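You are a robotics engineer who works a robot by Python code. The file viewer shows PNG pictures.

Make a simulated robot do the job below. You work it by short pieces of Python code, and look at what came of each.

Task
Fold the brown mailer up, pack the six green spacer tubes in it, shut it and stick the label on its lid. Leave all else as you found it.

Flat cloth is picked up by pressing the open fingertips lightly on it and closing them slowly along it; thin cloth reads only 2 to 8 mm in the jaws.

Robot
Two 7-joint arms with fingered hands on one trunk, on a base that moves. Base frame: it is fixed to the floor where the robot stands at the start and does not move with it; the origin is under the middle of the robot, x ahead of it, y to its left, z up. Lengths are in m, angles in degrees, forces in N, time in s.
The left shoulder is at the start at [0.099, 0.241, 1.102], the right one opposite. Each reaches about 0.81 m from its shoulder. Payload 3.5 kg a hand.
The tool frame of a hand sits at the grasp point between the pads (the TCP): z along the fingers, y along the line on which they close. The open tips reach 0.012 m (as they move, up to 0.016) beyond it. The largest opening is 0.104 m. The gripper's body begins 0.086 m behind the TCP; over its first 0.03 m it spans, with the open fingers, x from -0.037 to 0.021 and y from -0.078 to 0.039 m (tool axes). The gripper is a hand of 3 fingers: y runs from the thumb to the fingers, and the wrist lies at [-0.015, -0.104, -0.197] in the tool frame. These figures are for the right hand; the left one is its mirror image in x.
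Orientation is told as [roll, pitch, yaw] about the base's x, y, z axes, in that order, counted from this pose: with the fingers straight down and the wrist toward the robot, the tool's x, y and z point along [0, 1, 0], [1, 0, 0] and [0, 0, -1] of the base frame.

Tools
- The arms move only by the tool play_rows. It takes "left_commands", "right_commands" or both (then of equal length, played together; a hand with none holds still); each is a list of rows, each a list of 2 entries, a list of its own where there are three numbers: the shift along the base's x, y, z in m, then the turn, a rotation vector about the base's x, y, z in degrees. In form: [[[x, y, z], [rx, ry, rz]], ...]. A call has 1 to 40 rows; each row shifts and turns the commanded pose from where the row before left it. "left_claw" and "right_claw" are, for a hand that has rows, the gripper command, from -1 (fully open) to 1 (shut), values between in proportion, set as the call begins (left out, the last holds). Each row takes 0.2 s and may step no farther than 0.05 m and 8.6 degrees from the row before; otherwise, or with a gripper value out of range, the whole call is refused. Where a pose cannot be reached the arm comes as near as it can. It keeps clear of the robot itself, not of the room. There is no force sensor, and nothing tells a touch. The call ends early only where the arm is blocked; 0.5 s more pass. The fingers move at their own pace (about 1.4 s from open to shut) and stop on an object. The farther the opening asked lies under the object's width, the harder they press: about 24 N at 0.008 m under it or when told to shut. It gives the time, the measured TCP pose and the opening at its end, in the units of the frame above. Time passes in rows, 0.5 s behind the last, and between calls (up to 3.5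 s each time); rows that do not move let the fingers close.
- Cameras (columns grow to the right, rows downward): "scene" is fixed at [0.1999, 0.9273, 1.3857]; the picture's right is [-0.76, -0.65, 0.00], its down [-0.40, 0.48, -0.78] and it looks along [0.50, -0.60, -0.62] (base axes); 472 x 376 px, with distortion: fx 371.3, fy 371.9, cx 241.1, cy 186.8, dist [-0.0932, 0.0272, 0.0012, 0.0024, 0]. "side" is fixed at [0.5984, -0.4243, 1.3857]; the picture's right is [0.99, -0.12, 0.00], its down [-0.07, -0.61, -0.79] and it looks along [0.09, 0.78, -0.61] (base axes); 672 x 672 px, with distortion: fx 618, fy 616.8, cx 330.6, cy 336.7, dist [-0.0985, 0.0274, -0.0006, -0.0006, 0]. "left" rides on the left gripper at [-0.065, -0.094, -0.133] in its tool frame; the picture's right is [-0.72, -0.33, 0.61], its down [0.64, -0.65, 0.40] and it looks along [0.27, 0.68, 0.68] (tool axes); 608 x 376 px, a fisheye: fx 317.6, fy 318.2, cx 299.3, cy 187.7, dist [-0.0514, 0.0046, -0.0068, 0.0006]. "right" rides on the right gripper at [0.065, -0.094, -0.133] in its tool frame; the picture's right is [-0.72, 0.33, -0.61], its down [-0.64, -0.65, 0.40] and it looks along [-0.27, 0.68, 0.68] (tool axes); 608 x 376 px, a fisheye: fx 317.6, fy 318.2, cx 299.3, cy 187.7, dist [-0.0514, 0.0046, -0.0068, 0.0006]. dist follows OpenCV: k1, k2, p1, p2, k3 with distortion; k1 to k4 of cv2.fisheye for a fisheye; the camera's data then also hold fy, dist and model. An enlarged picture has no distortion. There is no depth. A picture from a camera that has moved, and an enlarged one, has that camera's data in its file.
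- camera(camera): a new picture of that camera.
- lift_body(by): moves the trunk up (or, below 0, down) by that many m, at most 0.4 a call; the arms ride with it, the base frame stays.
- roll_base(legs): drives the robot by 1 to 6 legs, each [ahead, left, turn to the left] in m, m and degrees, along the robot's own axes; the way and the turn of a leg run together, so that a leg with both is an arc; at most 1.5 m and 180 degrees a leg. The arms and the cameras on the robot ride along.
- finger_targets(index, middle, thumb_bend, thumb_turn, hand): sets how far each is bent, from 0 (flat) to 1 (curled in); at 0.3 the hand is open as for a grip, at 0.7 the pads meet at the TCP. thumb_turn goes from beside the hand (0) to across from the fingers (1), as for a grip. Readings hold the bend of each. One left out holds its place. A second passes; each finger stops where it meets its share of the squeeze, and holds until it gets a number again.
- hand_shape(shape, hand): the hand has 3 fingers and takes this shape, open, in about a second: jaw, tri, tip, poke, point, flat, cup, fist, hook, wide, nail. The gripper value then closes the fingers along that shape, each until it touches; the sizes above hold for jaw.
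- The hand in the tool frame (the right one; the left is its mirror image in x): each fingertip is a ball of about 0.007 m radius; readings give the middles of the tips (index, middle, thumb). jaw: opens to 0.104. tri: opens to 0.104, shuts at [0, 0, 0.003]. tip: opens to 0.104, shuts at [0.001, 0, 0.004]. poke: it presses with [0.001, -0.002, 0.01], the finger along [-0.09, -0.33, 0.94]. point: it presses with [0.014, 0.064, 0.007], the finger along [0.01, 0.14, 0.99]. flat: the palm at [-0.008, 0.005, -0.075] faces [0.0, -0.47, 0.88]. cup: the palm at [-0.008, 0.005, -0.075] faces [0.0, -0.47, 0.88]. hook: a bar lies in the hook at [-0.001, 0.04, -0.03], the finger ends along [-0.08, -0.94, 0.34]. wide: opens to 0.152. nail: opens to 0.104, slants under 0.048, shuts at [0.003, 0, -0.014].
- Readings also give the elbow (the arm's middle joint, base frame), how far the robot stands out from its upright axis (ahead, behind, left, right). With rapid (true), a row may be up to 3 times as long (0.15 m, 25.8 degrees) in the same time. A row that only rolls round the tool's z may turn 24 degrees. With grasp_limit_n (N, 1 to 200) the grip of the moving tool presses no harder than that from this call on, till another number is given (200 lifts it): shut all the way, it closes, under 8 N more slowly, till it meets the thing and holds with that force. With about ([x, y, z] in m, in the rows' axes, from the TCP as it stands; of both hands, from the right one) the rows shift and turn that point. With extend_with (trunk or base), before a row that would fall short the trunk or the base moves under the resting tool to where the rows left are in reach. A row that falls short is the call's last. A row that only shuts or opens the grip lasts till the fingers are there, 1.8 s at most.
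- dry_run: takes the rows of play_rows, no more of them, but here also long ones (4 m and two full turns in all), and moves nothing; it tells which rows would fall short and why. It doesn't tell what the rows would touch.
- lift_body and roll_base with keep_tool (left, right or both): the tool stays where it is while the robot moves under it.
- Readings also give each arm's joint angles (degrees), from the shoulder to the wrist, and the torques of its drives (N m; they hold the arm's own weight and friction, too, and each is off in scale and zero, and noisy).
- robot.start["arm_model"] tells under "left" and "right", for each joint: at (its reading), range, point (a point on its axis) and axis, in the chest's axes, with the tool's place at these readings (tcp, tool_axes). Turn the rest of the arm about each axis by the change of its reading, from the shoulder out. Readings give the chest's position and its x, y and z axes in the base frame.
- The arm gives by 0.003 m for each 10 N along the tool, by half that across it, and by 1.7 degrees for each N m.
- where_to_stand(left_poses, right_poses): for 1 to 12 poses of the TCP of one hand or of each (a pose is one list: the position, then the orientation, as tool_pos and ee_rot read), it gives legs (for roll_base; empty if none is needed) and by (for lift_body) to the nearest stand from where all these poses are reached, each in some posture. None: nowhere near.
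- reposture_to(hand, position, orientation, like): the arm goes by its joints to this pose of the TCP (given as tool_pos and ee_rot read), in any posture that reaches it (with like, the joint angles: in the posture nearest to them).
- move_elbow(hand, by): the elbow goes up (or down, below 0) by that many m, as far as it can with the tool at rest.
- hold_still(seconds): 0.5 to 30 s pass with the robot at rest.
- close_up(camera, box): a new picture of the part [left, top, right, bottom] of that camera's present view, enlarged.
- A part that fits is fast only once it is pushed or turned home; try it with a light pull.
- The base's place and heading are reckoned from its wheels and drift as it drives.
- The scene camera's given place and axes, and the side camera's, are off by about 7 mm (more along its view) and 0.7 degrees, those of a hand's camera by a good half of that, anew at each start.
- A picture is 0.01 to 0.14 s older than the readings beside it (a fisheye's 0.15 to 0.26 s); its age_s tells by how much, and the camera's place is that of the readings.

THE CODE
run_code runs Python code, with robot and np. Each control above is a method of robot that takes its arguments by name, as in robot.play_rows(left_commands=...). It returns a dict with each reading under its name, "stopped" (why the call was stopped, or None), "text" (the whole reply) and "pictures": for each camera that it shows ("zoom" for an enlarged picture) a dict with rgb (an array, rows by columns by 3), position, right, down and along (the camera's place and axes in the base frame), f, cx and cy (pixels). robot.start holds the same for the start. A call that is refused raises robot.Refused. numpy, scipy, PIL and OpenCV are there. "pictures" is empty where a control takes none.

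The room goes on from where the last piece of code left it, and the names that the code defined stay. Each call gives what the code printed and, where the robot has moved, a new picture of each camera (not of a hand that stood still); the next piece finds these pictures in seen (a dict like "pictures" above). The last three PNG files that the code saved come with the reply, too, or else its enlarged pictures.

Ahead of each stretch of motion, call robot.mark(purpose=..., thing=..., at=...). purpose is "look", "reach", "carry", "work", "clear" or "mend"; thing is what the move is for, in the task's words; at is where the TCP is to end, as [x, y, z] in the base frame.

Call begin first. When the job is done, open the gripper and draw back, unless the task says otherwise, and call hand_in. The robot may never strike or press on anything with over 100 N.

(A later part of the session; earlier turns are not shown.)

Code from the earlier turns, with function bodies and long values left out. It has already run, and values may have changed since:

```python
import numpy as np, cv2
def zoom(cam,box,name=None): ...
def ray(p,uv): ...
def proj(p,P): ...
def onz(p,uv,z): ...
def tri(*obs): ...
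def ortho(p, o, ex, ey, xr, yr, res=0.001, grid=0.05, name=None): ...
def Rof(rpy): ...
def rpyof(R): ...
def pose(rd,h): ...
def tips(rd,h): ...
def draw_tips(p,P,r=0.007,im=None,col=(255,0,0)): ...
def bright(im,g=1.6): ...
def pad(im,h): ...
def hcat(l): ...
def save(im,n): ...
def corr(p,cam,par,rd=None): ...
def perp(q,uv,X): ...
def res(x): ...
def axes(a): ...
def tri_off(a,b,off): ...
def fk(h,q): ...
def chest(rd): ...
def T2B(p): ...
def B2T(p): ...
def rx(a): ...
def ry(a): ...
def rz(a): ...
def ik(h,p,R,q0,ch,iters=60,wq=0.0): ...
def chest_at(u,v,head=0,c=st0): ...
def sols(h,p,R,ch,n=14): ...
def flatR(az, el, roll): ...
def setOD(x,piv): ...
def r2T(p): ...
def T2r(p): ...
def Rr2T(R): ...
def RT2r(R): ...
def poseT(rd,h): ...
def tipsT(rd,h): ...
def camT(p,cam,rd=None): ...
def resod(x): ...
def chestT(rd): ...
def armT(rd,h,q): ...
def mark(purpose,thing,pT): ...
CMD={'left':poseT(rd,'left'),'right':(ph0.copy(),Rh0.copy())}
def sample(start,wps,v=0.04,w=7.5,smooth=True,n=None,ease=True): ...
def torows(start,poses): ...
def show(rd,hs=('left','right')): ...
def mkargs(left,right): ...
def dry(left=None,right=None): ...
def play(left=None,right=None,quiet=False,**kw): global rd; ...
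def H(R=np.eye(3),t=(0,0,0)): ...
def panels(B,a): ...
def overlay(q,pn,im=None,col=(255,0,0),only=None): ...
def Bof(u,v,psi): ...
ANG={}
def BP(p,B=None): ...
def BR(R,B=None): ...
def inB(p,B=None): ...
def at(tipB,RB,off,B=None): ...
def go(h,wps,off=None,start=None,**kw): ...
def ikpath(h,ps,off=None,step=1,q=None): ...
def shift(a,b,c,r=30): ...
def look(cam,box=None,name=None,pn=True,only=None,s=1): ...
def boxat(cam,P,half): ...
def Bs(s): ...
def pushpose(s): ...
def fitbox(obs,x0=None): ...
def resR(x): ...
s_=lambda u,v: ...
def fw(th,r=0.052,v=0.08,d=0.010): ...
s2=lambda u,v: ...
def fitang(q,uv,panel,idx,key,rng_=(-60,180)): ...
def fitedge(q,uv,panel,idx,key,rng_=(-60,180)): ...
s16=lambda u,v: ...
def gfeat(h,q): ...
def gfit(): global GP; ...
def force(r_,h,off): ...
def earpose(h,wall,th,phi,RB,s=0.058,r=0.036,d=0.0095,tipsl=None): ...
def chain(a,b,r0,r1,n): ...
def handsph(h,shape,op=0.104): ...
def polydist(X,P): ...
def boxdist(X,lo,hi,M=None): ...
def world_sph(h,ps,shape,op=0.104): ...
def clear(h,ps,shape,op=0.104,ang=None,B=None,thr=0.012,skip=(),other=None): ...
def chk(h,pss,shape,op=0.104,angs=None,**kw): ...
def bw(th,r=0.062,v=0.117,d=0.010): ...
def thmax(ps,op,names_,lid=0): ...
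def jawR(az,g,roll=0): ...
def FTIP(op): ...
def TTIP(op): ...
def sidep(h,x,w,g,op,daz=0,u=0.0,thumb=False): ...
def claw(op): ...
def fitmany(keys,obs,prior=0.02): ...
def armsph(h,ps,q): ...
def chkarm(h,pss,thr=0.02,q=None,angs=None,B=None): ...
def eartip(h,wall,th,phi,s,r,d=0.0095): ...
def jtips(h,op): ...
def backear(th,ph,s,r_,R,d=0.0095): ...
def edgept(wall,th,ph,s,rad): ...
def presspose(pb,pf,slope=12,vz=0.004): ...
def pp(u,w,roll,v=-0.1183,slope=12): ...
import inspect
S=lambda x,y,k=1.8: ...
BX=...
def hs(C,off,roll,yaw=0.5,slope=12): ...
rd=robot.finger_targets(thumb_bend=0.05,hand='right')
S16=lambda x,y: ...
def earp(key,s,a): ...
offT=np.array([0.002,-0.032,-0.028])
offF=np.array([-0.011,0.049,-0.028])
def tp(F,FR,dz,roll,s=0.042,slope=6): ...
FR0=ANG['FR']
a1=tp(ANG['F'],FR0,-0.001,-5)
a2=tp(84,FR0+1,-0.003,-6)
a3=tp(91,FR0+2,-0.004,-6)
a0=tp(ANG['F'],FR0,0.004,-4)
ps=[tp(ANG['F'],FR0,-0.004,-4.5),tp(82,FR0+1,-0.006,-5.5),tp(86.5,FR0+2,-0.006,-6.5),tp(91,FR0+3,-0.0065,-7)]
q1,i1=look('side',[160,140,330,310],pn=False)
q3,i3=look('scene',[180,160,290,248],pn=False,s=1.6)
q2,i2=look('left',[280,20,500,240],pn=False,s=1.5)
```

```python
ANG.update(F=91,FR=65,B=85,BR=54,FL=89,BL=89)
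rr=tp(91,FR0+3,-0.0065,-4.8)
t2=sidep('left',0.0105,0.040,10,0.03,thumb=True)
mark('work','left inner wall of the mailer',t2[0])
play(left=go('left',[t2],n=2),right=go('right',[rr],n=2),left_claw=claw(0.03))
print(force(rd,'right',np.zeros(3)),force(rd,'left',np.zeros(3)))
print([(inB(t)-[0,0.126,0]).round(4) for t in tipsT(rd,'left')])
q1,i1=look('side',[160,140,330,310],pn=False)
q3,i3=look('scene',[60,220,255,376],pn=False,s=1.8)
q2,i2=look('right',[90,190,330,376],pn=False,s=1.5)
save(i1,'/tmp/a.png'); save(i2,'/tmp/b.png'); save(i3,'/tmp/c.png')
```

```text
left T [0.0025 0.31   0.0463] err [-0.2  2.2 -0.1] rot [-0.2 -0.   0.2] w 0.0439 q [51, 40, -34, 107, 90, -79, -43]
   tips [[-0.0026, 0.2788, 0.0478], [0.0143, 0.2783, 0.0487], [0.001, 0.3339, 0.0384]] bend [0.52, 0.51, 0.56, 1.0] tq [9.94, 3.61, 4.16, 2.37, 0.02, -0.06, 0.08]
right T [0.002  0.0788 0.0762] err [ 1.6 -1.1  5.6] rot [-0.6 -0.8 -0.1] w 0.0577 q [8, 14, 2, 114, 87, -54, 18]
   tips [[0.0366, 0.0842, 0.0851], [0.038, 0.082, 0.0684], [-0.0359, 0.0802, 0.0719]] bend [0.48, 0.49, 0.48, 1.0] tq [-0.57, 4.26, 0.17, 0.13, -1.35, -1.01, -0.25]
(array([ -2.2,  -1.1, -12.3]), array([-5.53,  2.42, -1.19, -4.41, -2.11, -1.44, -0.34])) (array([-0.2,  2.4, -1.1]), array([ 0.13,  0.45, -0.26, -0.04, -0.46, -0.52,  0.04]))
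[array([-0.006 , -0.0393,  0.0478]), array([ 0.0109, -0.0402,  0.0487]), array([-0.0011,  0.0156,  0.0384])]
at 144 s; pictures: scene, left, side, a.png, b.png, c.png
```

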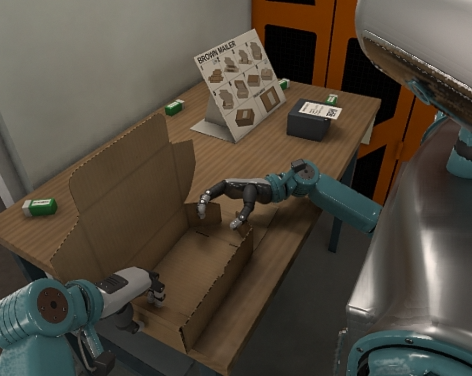

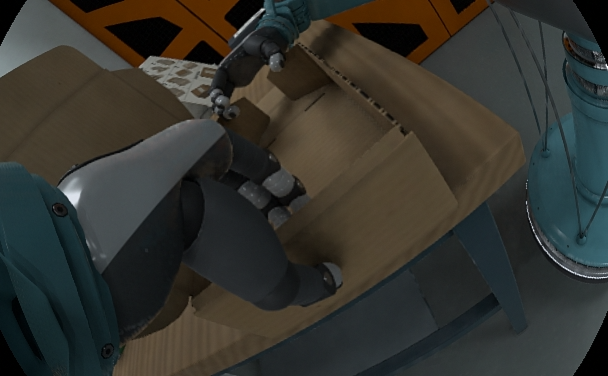

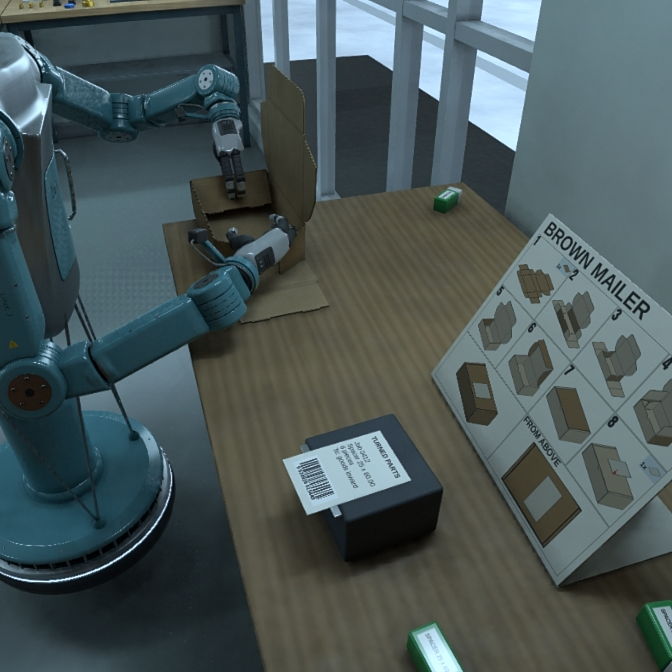

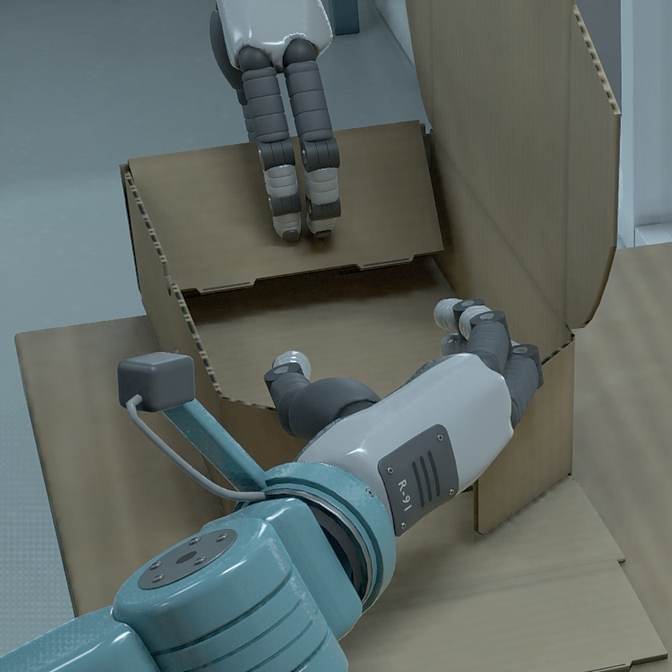

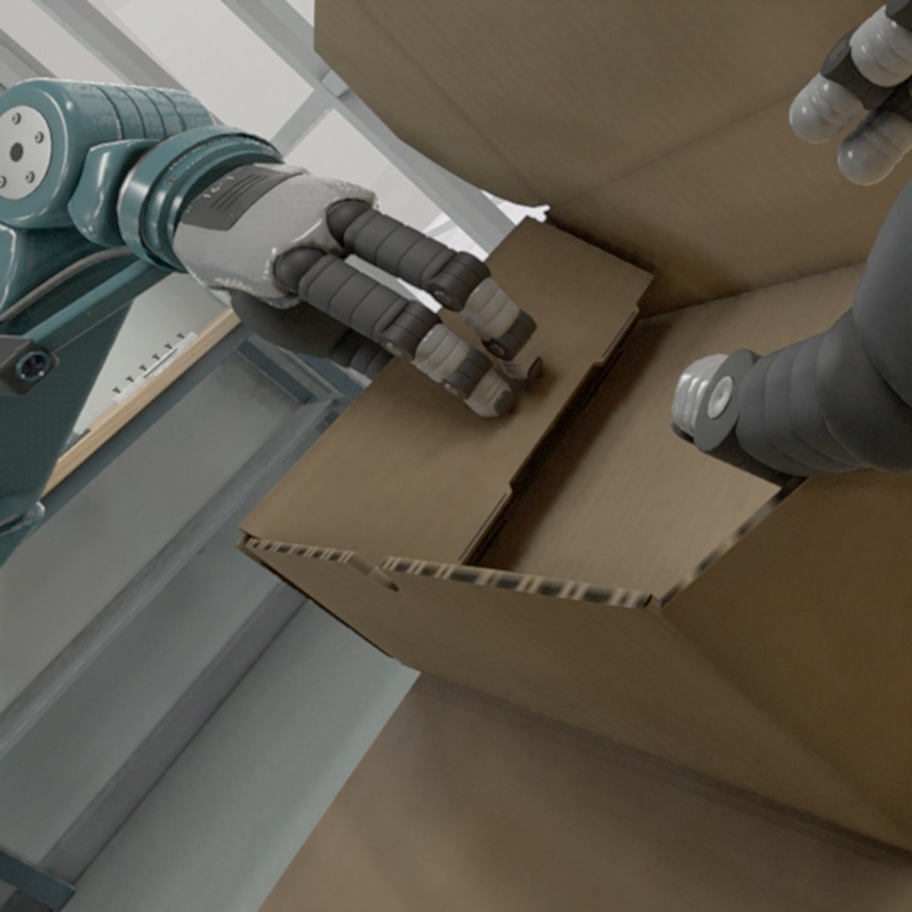

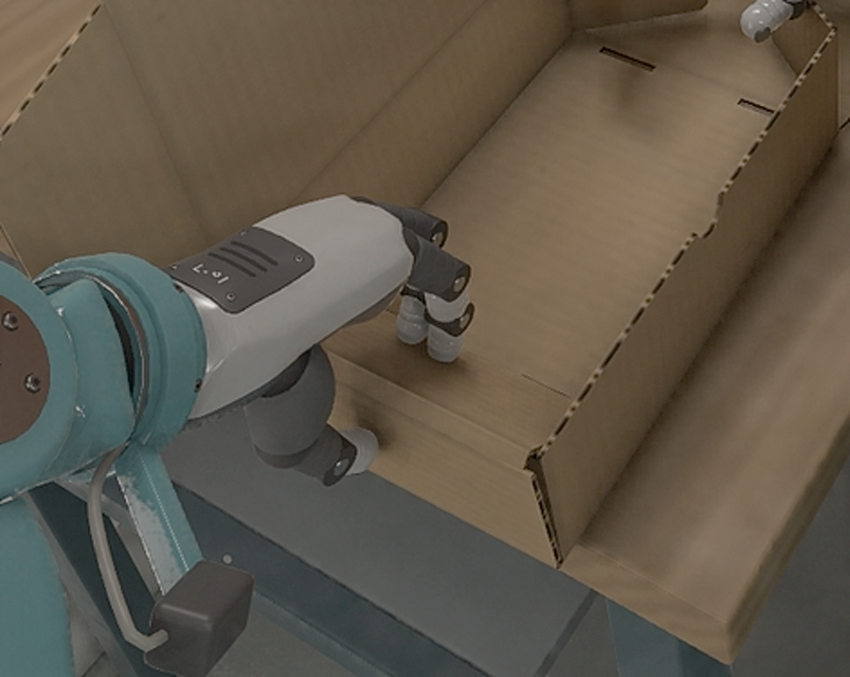

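```python
t3=(BP([0,0.126-0.0055,0.043]),BR(jawR(-90,4)))
mark('work','left inner wall of the mailer',t3[0])
play(left=go('left',[t3],n=2)+[t3,t3],left_claw=1,grasp_limit_n=14)
print(force(rd,'right',np.zeros(3)),force(rd,'left',np.zeros(3)))
print([(inB(t)-[0,0.126,0]).round(4) for t in tipsT(rd,'left')])
q1,i1=look('side',[175,150,295,270],pn=False)
q3,i3=look('scene',[60,220,255,376],pn=False,s=1.8)
q2,i2=look('right',[120,220,280,376],pn=False,s=1.5)
save(i1,'/tmp/a.png'); save(i2,'/tmp/b.png'); save(i3,'/tmp/c.png')
```

```text
left T [0.0024 0.3144 0.0431] err [-0.1  1.6  0.1] rot [-0.   0.2  0.3] w 0.024 q [55, 40, -38, 108, 86, -82, -39]
   tips [[-0.0027, 0.2973, 0.0416], [0.0133, 0.2949, 0.0416], [0.0019, 0.3241, 0.042]] bend [0.63, 0.61, 0.64, 1.0] tq [10.22, 2.64, 4.98, 2.68, 0.56, 0.58, 0.02]
(array([ -0.5,   0.2, -11.5]), array([-4.53,  1.86, -1.25, -4.87, -2.02, -1.25, -0.21])) (array([-0. , -0.3,  1.4]), array([ 0.14, -0.2 ,  0.5 ,  0.4 ,  0.16,  0.16, -0.01]))
[array([-0.0056, -0.0209,  0.0416]), array([ 0.0103, -0.0236,  0.0416]), array([-0.0004,  0.0059,  0.042 ])]
at 146 s; pictures: scene, left, side, a.png, b.png, c.png
```

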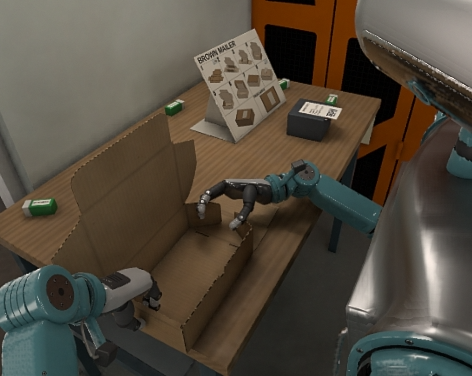

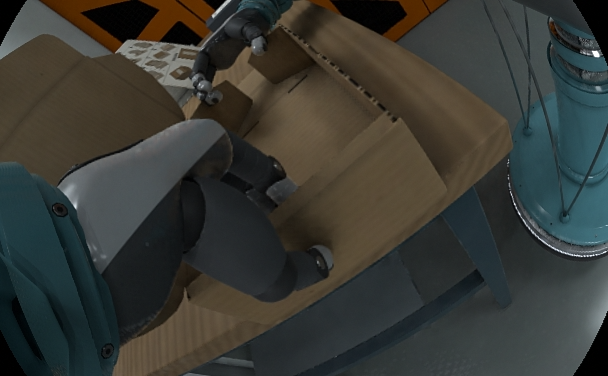

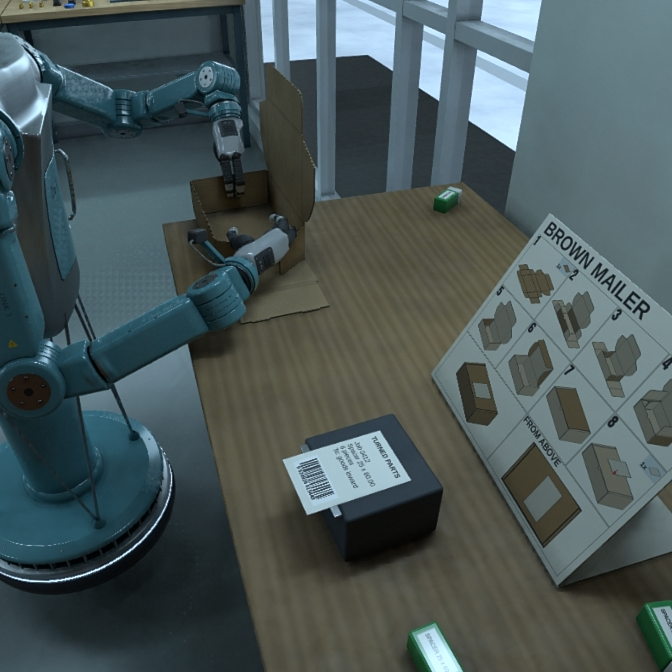

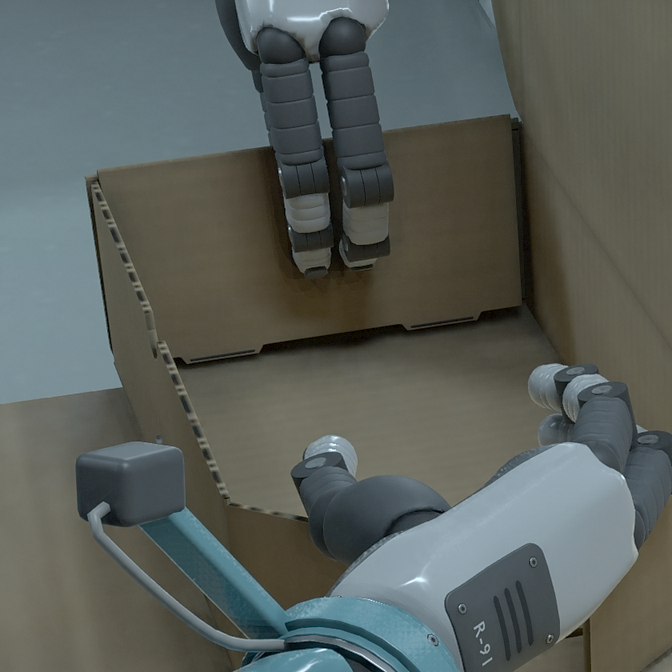

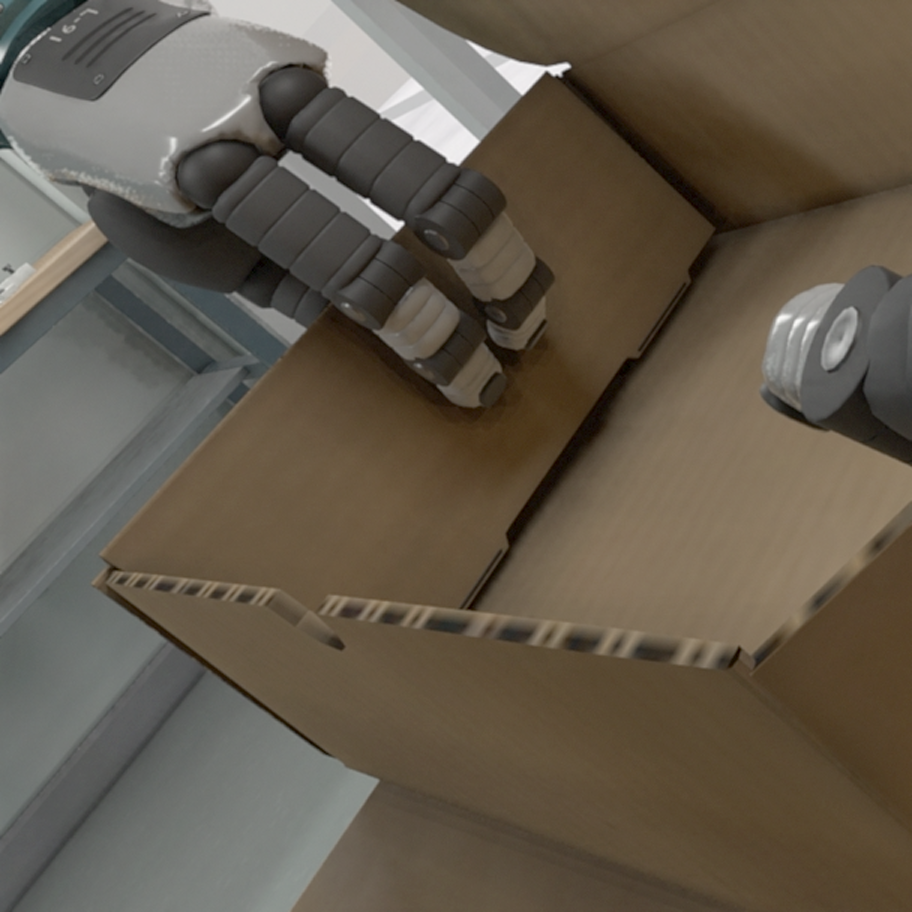

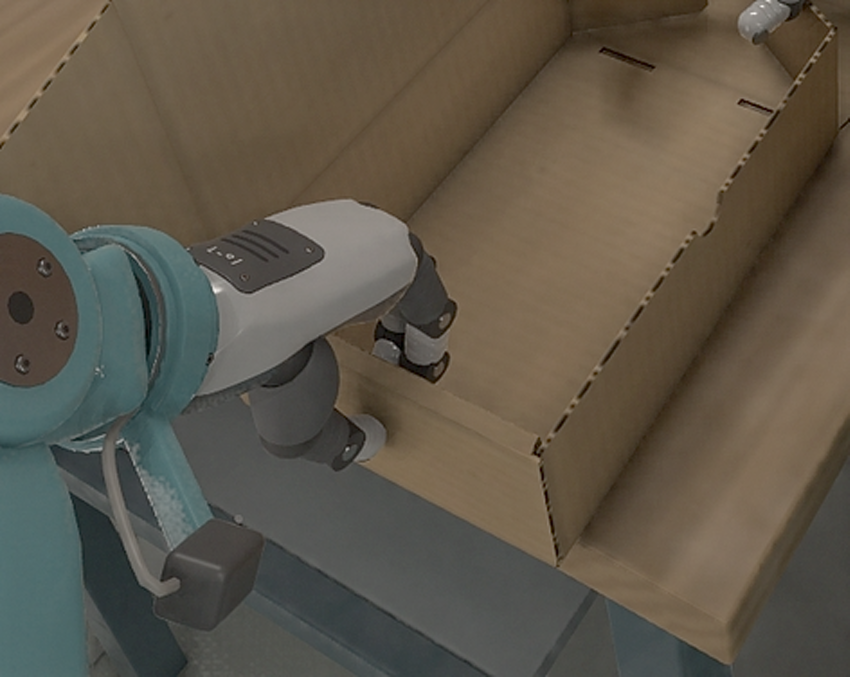

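```python
ANG.update(oL=90,sL=60,iL=112)
fitmany(['oL','sL','iL'],[(q1,[97,171],'iL',3),(q1,[510,115],'iL',0),(q1,[521,305],'iL',1),(q2,S(103,556,1.5),'iL',3),(q2,S(548,73,1.5),'iL',0),(q2,S(715,229,1.5),'iL',1),(q3,S(541,457),'oL',2)])
print(inB(panels(BX,ANG)['iL']).round(4).tolist())
for a,b in (([259,354],[507,549]),([407,331],[638,358]),([477,321],[690,282]),([521,305],[715,229]),([97,171],[103,556]),([510,115],[548,73])):
    print(tri([(q1,a),(q2,S(*b,1.5))]))
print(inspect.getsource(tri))
```

```text
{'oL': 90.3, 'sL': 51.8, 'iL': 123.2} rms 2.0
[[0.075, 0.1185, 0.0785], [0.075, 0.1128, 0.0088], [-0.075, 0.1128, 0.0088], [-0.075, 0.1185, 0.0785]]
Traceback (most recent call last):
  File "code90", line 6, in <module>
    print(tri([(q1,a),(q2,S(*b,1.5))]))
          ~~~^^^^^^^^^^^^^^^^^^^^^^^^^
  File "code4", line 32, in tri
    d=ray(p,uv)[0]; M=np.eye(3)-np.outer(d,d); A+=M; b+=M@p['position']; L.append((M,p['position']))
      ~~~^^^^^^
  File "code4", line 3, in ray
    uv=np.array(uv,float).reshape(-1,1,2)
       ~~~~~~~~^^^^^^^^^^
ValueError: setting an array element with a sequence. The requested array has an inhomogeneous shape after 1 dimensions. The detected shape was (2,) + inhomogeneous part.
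at 146 s; pictures: none, as the robot has not moved
```

```python
t4=(BP([0,0.126-0.0045,0.031]),BR(jawR(-90,2)))
mark('work','left inner wall of the mailer (tabs into their slots)',t4[0])
play(left=[t3,t3]+go('left',[t4],n=3),left_claw=1,grasp_limit_n=200)
print(rd['text'][:200])
print(force(rd,'right',np.zeros(3)),force(rd,'left',np.zeros(3)))
print([(inB(t)-[0,0.126,0]).round(4) for t in tipsT(rd,'left')])
q1,i1=look('side',[175,150,295,270],pn=False)
q3,i3=look('left',[200,80,470,300],pn=False,s=1.5)
q2,i2=look('right',[120,220,280,376],pn=False,s=1.5)
save(i1,'/tmp/a.png'); save(i2,'/tmp/b.png'); save(i3,'/tmp/c.png')
```

```text
left T [0.0028 0.3175 0.0387] err [0.2 3.7 7.7] rot [-0.5 -0.3  0.2] w 0.0149 q [55, 40, -38, 107, 85, -83, -39]
   tips [[-0.0025, 0.3053, 0.0358], [0.0147, 0.3048, 0.0388], [0.0026, 0.3234, 0.0387]] bend [0.68, 0.68, 0.67, 1.0] tq [4.96, 1.01, -0.19, 0.46, -1.07, 0.65, -0.11]
t: 147.0
left_tool_pos: [0.531, 0.7837, 0.8404]
left_ee_rot: [0.3, -2.5, -76.7]
left_gripper_width: 0.0149
left_shape: jaw
left_bend: [0.68, 0.68, 0.67, 1.0]
left_fingertips: [[-0.0056, 0.0119, 0.0034
(array([ -1.8,  -0.3, -10.5]), array([-4.53,  2.08, -1.23, -3.78, -1.85, -1.3 , -0.18])) (array([  4.3,  -7. , -17.6]), array([-5.15, -1.78, -4.68, -1.83, -1.45,  0.24, -0.14]))
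[array([-0.0052, -0.0129,  0.0358]), array([ 0.012 , -0.0138,  0.0388]), array([0.0003, 0.0051, 0.0387])]
at 147 s; pictures: scene, left, side, a.png, b.png, c.png
```

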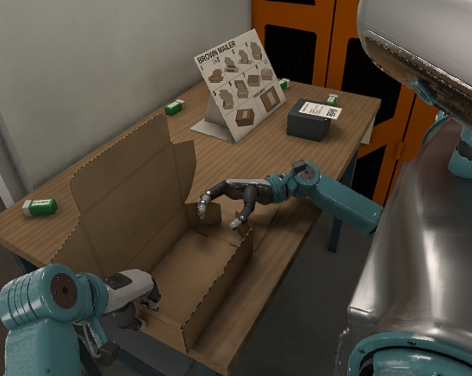

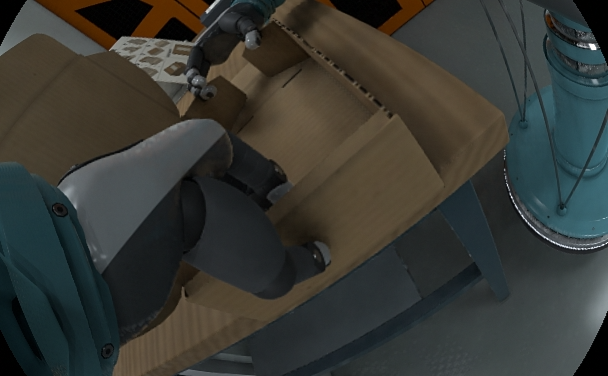

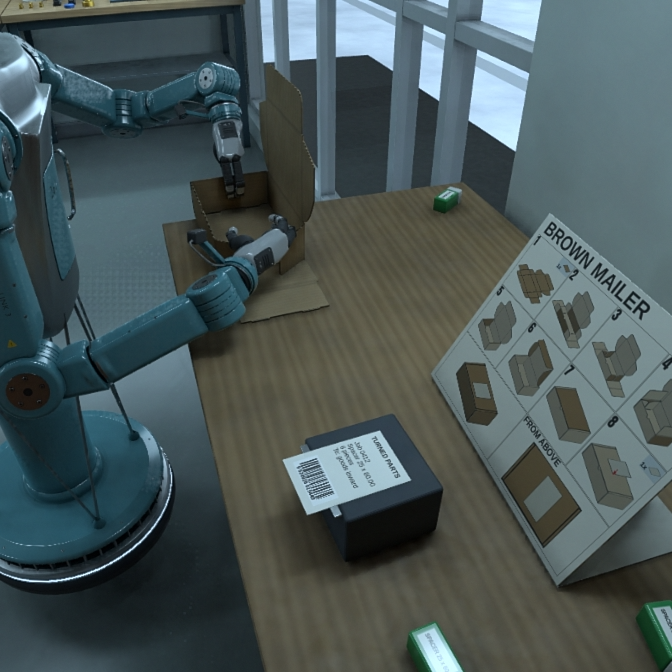

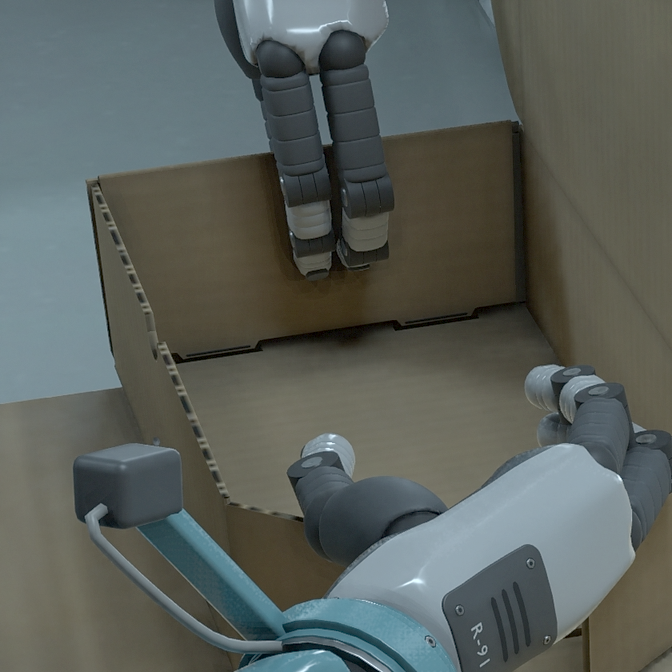

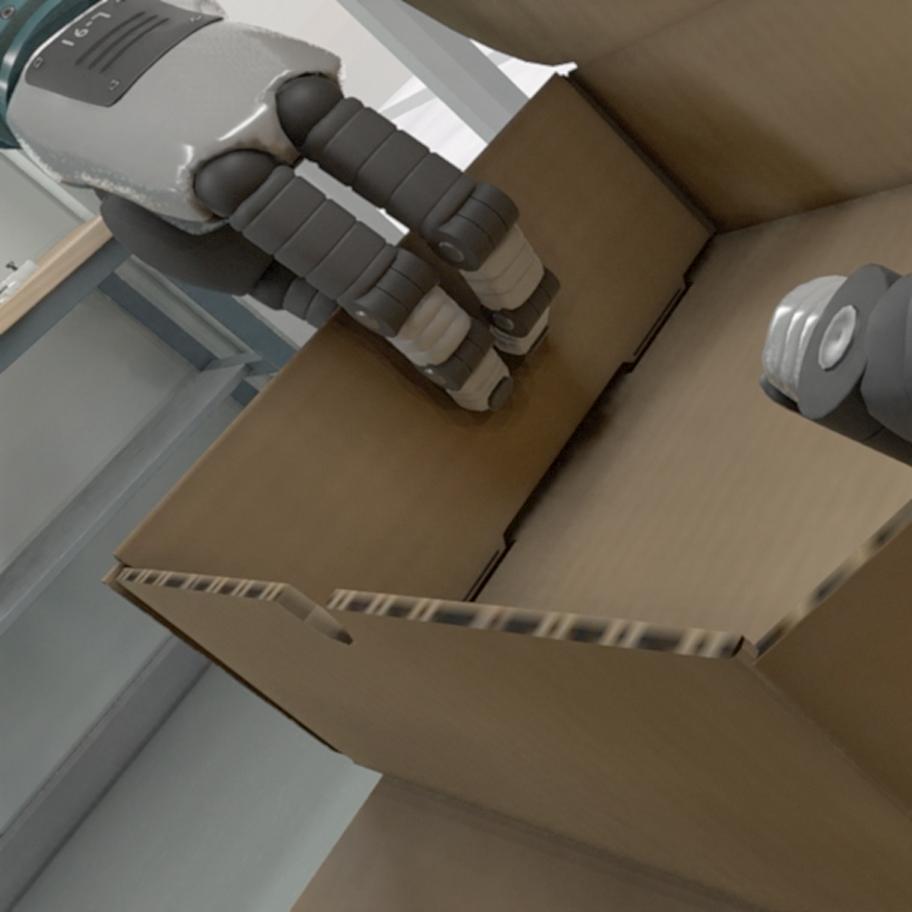

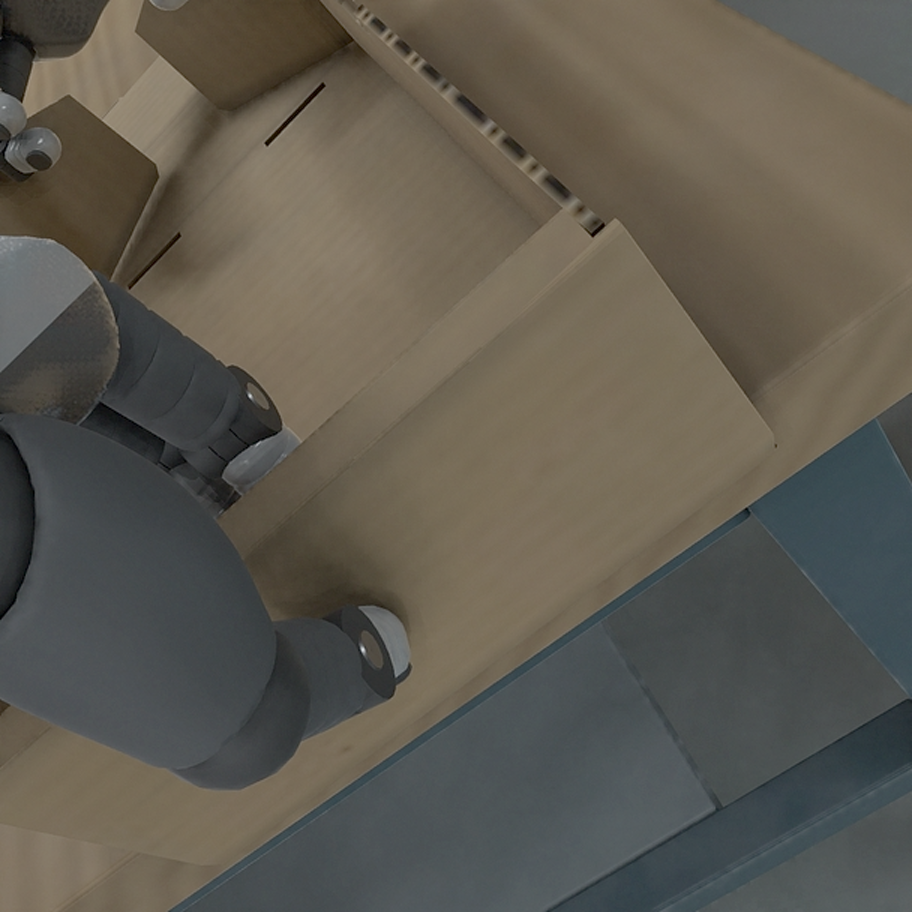

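```python
qa,ia=look('side',[200,185,275,230],pn=False)
qb,ib=look('right',[190,235,260,335],pn=False,s=1.3)
fitmany(['oL','sL','iL'],[(q1,[99,177],'iL',3),(q1,[511,121],'iL',0),(q1,[514,302],'iL',1),(q2,S(116,559,1.5),'iL',3),(q2,S(560,75,1.5),'iL',0),(q2,S(712,231,1.5),'iL',1),(q3,S(566,209,1.5),'iL',3),(q3,S(616,220,1.5),'oL',2)])
print(inB(panels(BX,ANG)['iL']).round(4).tolist())
save(ia,'/tmp/a.png'); save(ib,'/tmp/b.png')
```

```text
{'oL': 89.3, 'sL': 76.3, 'iL': 105.7} rms 1.9
[[0.075, 0.1182, 0.0752], [0.075, 0.1198, 0.0053], [-0.075, 0.1198, 0.0053], [-0.075, 0.1182, 0.0752]]
at 147 s; pictures: a.png, b.png
```

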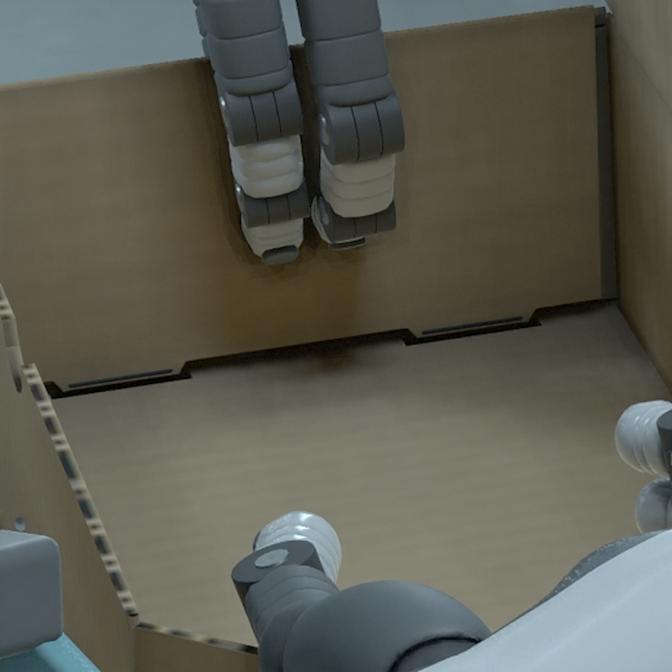

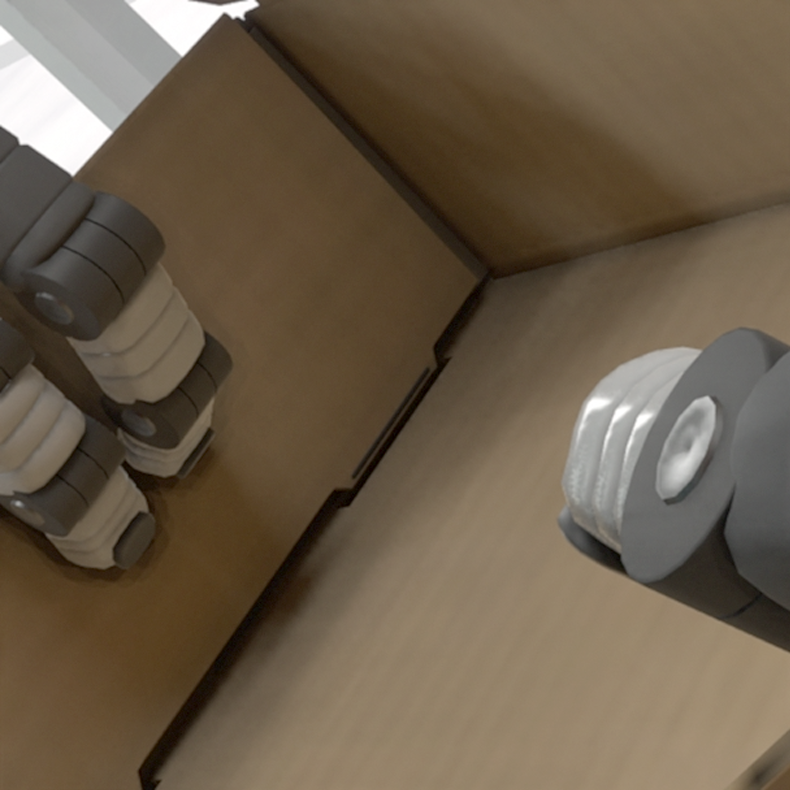

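```python
t5=(BP([0,0.126-0.0015,0.023]),BR(jawR(-90,1)))
mark('work','left inner wall of the mailer (tabs into their slots)',t5[0])
play(left=go('left',[t5],n=2))
print(rd['text'][:120])
print(force(rd,'right',np.zeros(3)),force(rd,'left',np.zeros(3)))
print([(inB(t)-[0,0.126,0]).round(4) for t in tipsT(rd,'left')])
qa,ia=look('side',[200,185,275,230],pn=False)
qb,ib=look('right',[190,235,260,335],pn=False,s=1.3)
q3,i3=look('left',[200,80,470,300],pn=False,s=1.5)
save(ia,'/tmp/a.png'); save(ib,'/tmp/b.png'); save(i3,'/tmp/c.png')
```

```text
left T [0.0017 0.3171 0.0334] err [-0.8  0.3 10.4] rot [-0.9 -0.5  0.1] w 0.0152 q [55, 40, -39, 108, 84, -82, -39]
   tips [[-0.0026, 0.3049, 0.0305], [0.0126, 0.3044, 0.0315], [0.0007, 0.3219, 0.0325]] bend [0.68, 0.67, 0.67, 1.0] tq [2.65, 4.21, -2.55, -0.31, -1.28, -1.26, -0.08]
t: 147.9
left_tool_pos: [0.53, 0.7831, 0.8351]
left_ee_rot: [0.5, -1.9, -76.8]
left_gripper_width: 0.0152
left_shape: ja
(array([ -1.2,  -0.9, -10.8]), array([-4.64,  1.73, -0.82, -4.08, -1.95, -1.19, -0.18])) (array([ -0.3,  -0.9, -22.1]), array([-7.42,  1.39, -7.05, -2.61, -1.66, -1.67, -0.11]))
[array([-0.0053, -0.0133,  0.0305]), array([ 0.0099, -0.0141,  0.0315]), array([-0.0017,  0.0037,  0.0325])]
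at 148 s; pictures: scene, left, side, a.png, b.png, c.png
```

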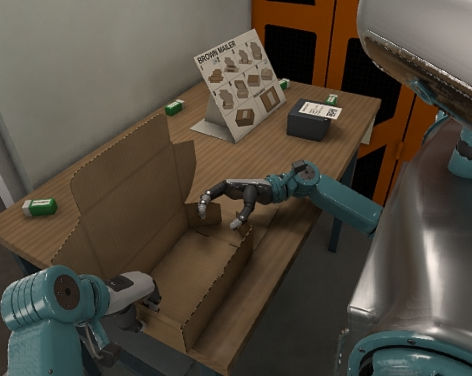

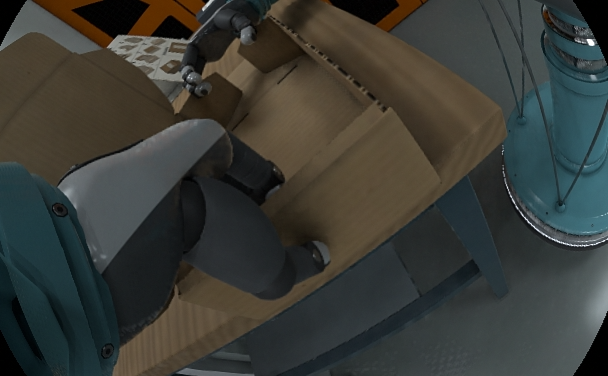

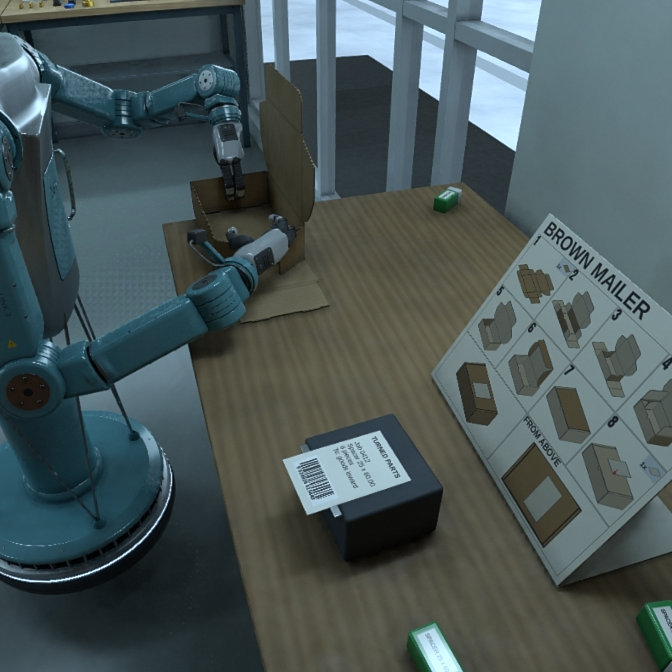

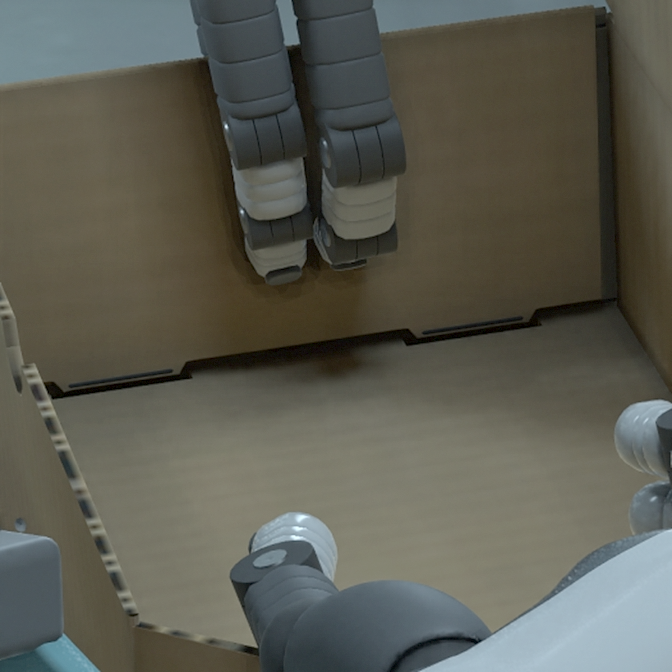

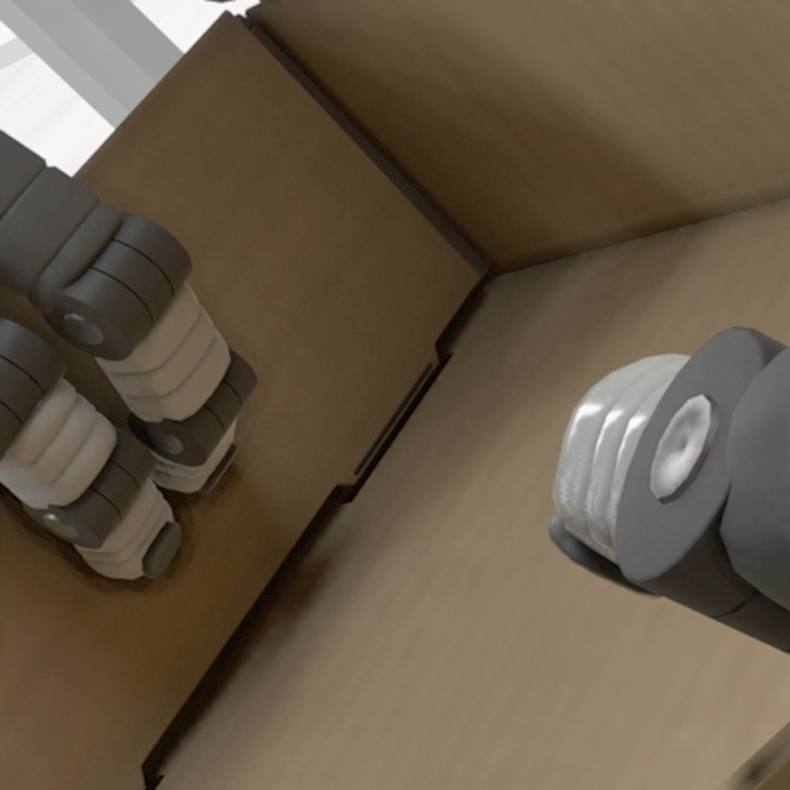

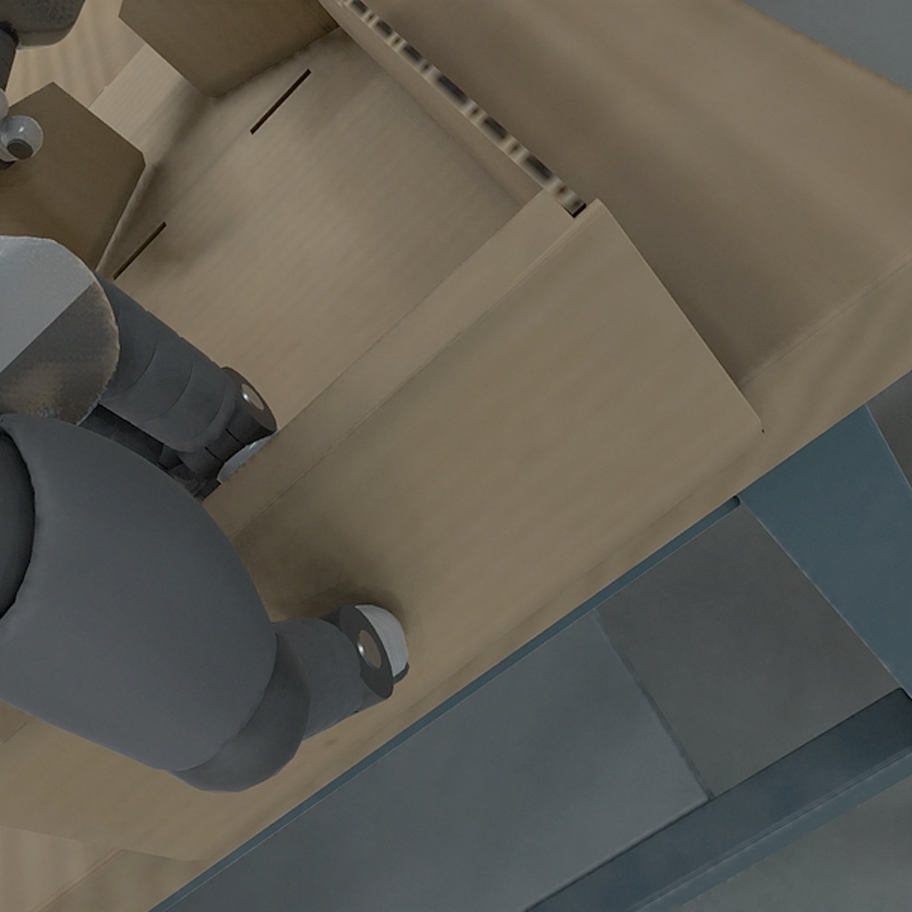

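```python
ANG.update(F=90,B=89)
for tilt in (25,30,35,40,45):
    for w in (0.03,0.023):
        ps=(BP([0.002,0.126-0.002,w]),BR(ry(-tilt)@jawR(-90,1)))
        print(tilt,w,[c for c in clear('left',ps,'jaw',0.008,thr=0.02,skip=('oL','iL','FL','BL','base'),other=world_sph('right',CMD['right'],'jaw',0.057))])
ps=go('left',[(BP([0.002,0.124,0.023]),BR(ry(-38)@jawR(-90,1)))],w=7.7); print(len(ps)); chkarm('left',ps); dry(left=ps)
q,im=look('right',[100,150,260,310],pn=False,s=1.4); save(im,'/tmp/a.png')
```

```text
25 0.03 [('sL', 'index', 3), ('sL', 'thumb', 5), ('sL', 'palm', 16), ('sL', 'middle', 18), ('table', 'index', 18)]
25 0.023 [('sL', 'index', 3), ('sL', 'thumb', 7), ('sL', 'palm', 9), ('table', 'index', 11), ('sL', 'middle', 16)]
30 0.03 [('sL', 'index', 3), ('sL', 'thumb', 5), ('sL', 'palm', 12), ('sL', 'middle', 18), ('table', 'index', 18)]
30 0.023 [('sL', 'index', 3), ('sL', 'palm', 5), ('sL', 'thumb', 7), ('table', 'index', 11), ('sL', 'middle', 16)]
35 0.03 [('sL', 'index', 3), ('sL', 'thumb', 6), ('sL', 'palm', 7), ('sL', 'middle', 17), ('F', 'index', 18)]
35 0.023 [('sL', 'palm', 1), ('sL', 'index', 3), ('sL', 'thumb', 7), ('table', 'index', 11), ('F', 'palm', 13)]
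40 0.03 [('sL', 'palm', 2), ('sL', 'index', 3), ('sL', 'thumb', 7), ('F', 'palm', 10), ('F', 'index', 11)]
40 0.023 [('sL', 'palm', -4), ('sL', 'index', 2), ('F', 'palm', 5), ('sL', 'thumb', 7), ('F', 'index', 9)]
45 0.03 [('sL', 'palm', -3), ('F', 'palm', 2), ('sL', 'index', 3), ('F', 'index', 5), ('sL', 'thumb', 7)]
45 0.023 [('sL', 'palm', -9), ('F', 'palm', -3), ('sL', 'index', 3), ('F', 'index', 4), ('sL', 'thumb', 8)]
6
  end q [ 35.  50. -38. 133.  48. -57. -42.] elbow [-0.27  0.64  0.12]
DRY: every row is in reach
left fingertips at the last pose, as now bent (base frame): [[0.534, 0.772, 0.82], [0.545, 0.774, 0.83], [0.532, 0.789, 0.825]]
at 148 s; pictures: scene, side, a.png
```

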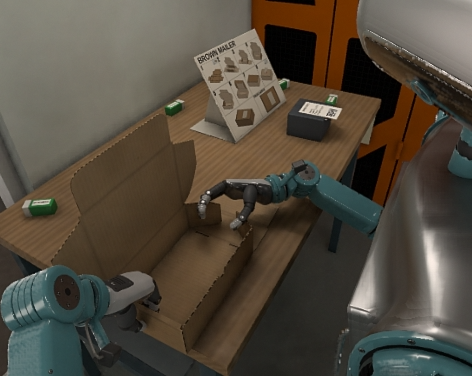

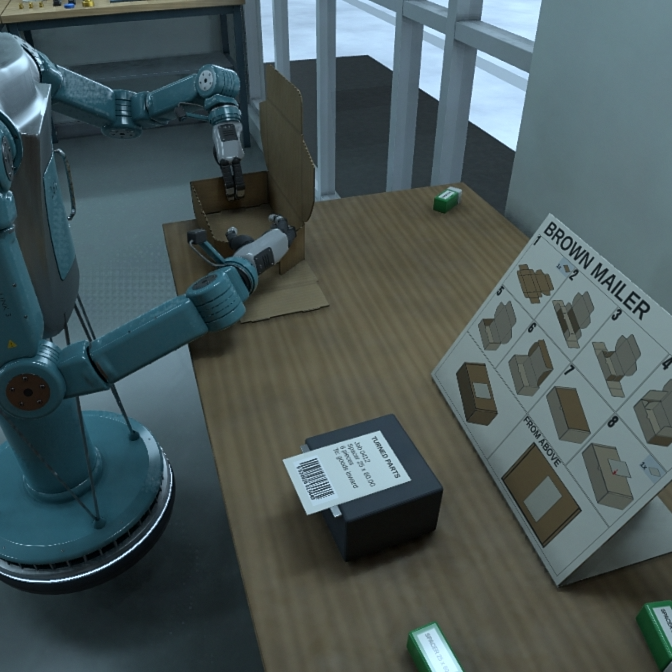

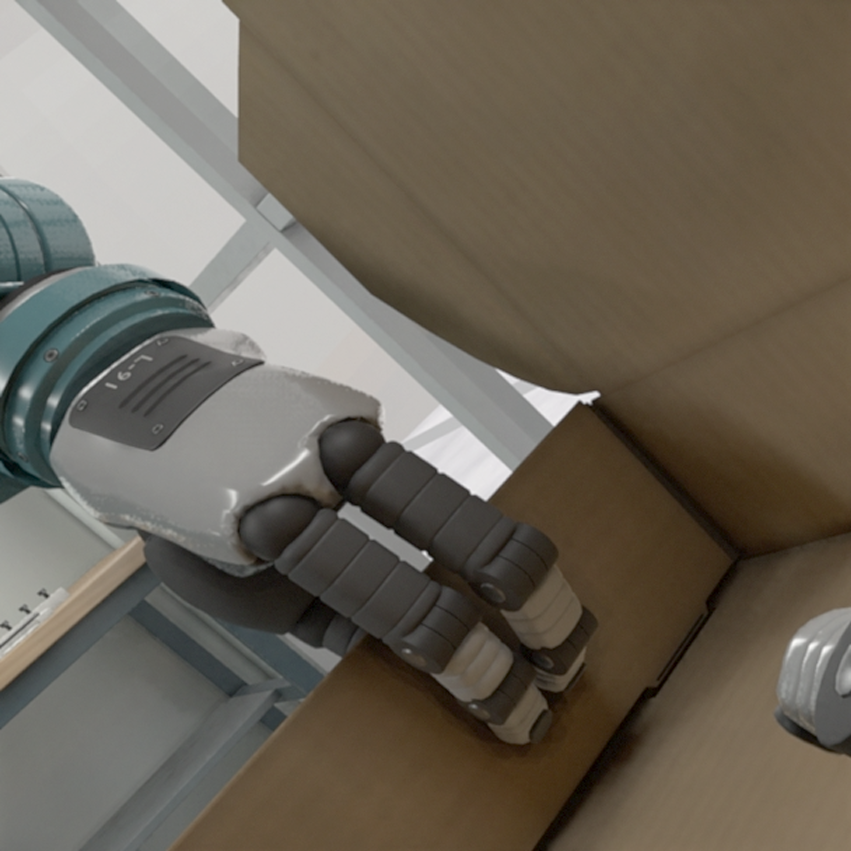

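```python
ps=go('left',[(BP([0.001,0.124,0.022]),BR(ry(-38)@jawR(-90,1)))],w=7.7)
mark('work','left inner wall of the mailer (tabs into their slots)',ps[-1][0])
play(left=ps)
print(force(rd,'right',np.zeros(3)),force(rd,'left',np.zeros(3)))
print([(inB(t)-[0,0.126,0]).round(4) for t in tipsT(rd,'left')])
qa,ia=look('side',[200,185,275,230],pn=False)
qb,ib=look('right',[100,150,280,350],pn=False,s=1.4)
q3,i3=look('scene',[60,220,255,376],pn=False,s=1.8)
save(ia,'/tmp/a.png'); save(ib,'/tmp/b.png'); save(i3,'/tmp/c.png')
```

```text
left T [0.0033 0.3189 0.0284] err [-0.2  2.6  6.4] rot [-0.2 -0.4  0.1] w 0.0146 q [35, 50, -37, 134, 48, -57, -42]
   tips [[0.0018, 0.3068, 0.0232], [0.013, 0.3046, 0.0337], [0.0039, 0.3243, 0.0287]] bend [0.68, 0.66, 0.67, 1.0] tq [3.52, 3.88, 0.65, 0.4, 0.1, -0.3, 0.05]
(array([ -0.5,  -0.8, -11. ]), array([-4.85,  1.73, -0.76, -4.03, -2.06, -1.07, -0.16])) (array([  3.3,  -3.5, -11.7]), array([-3.26, -0.44, -3.44, -2.42,  0.24, -1.  ,  0.07]))
[array([-0.0009, -0.0115,  0.0232]), array([ 0.0103, -0.0139,  0.0337]), array([0.0016, 0.006 , 0.0287])]
at 150 s; pictures: scene, left, side, a.png, b.png, c.png
```

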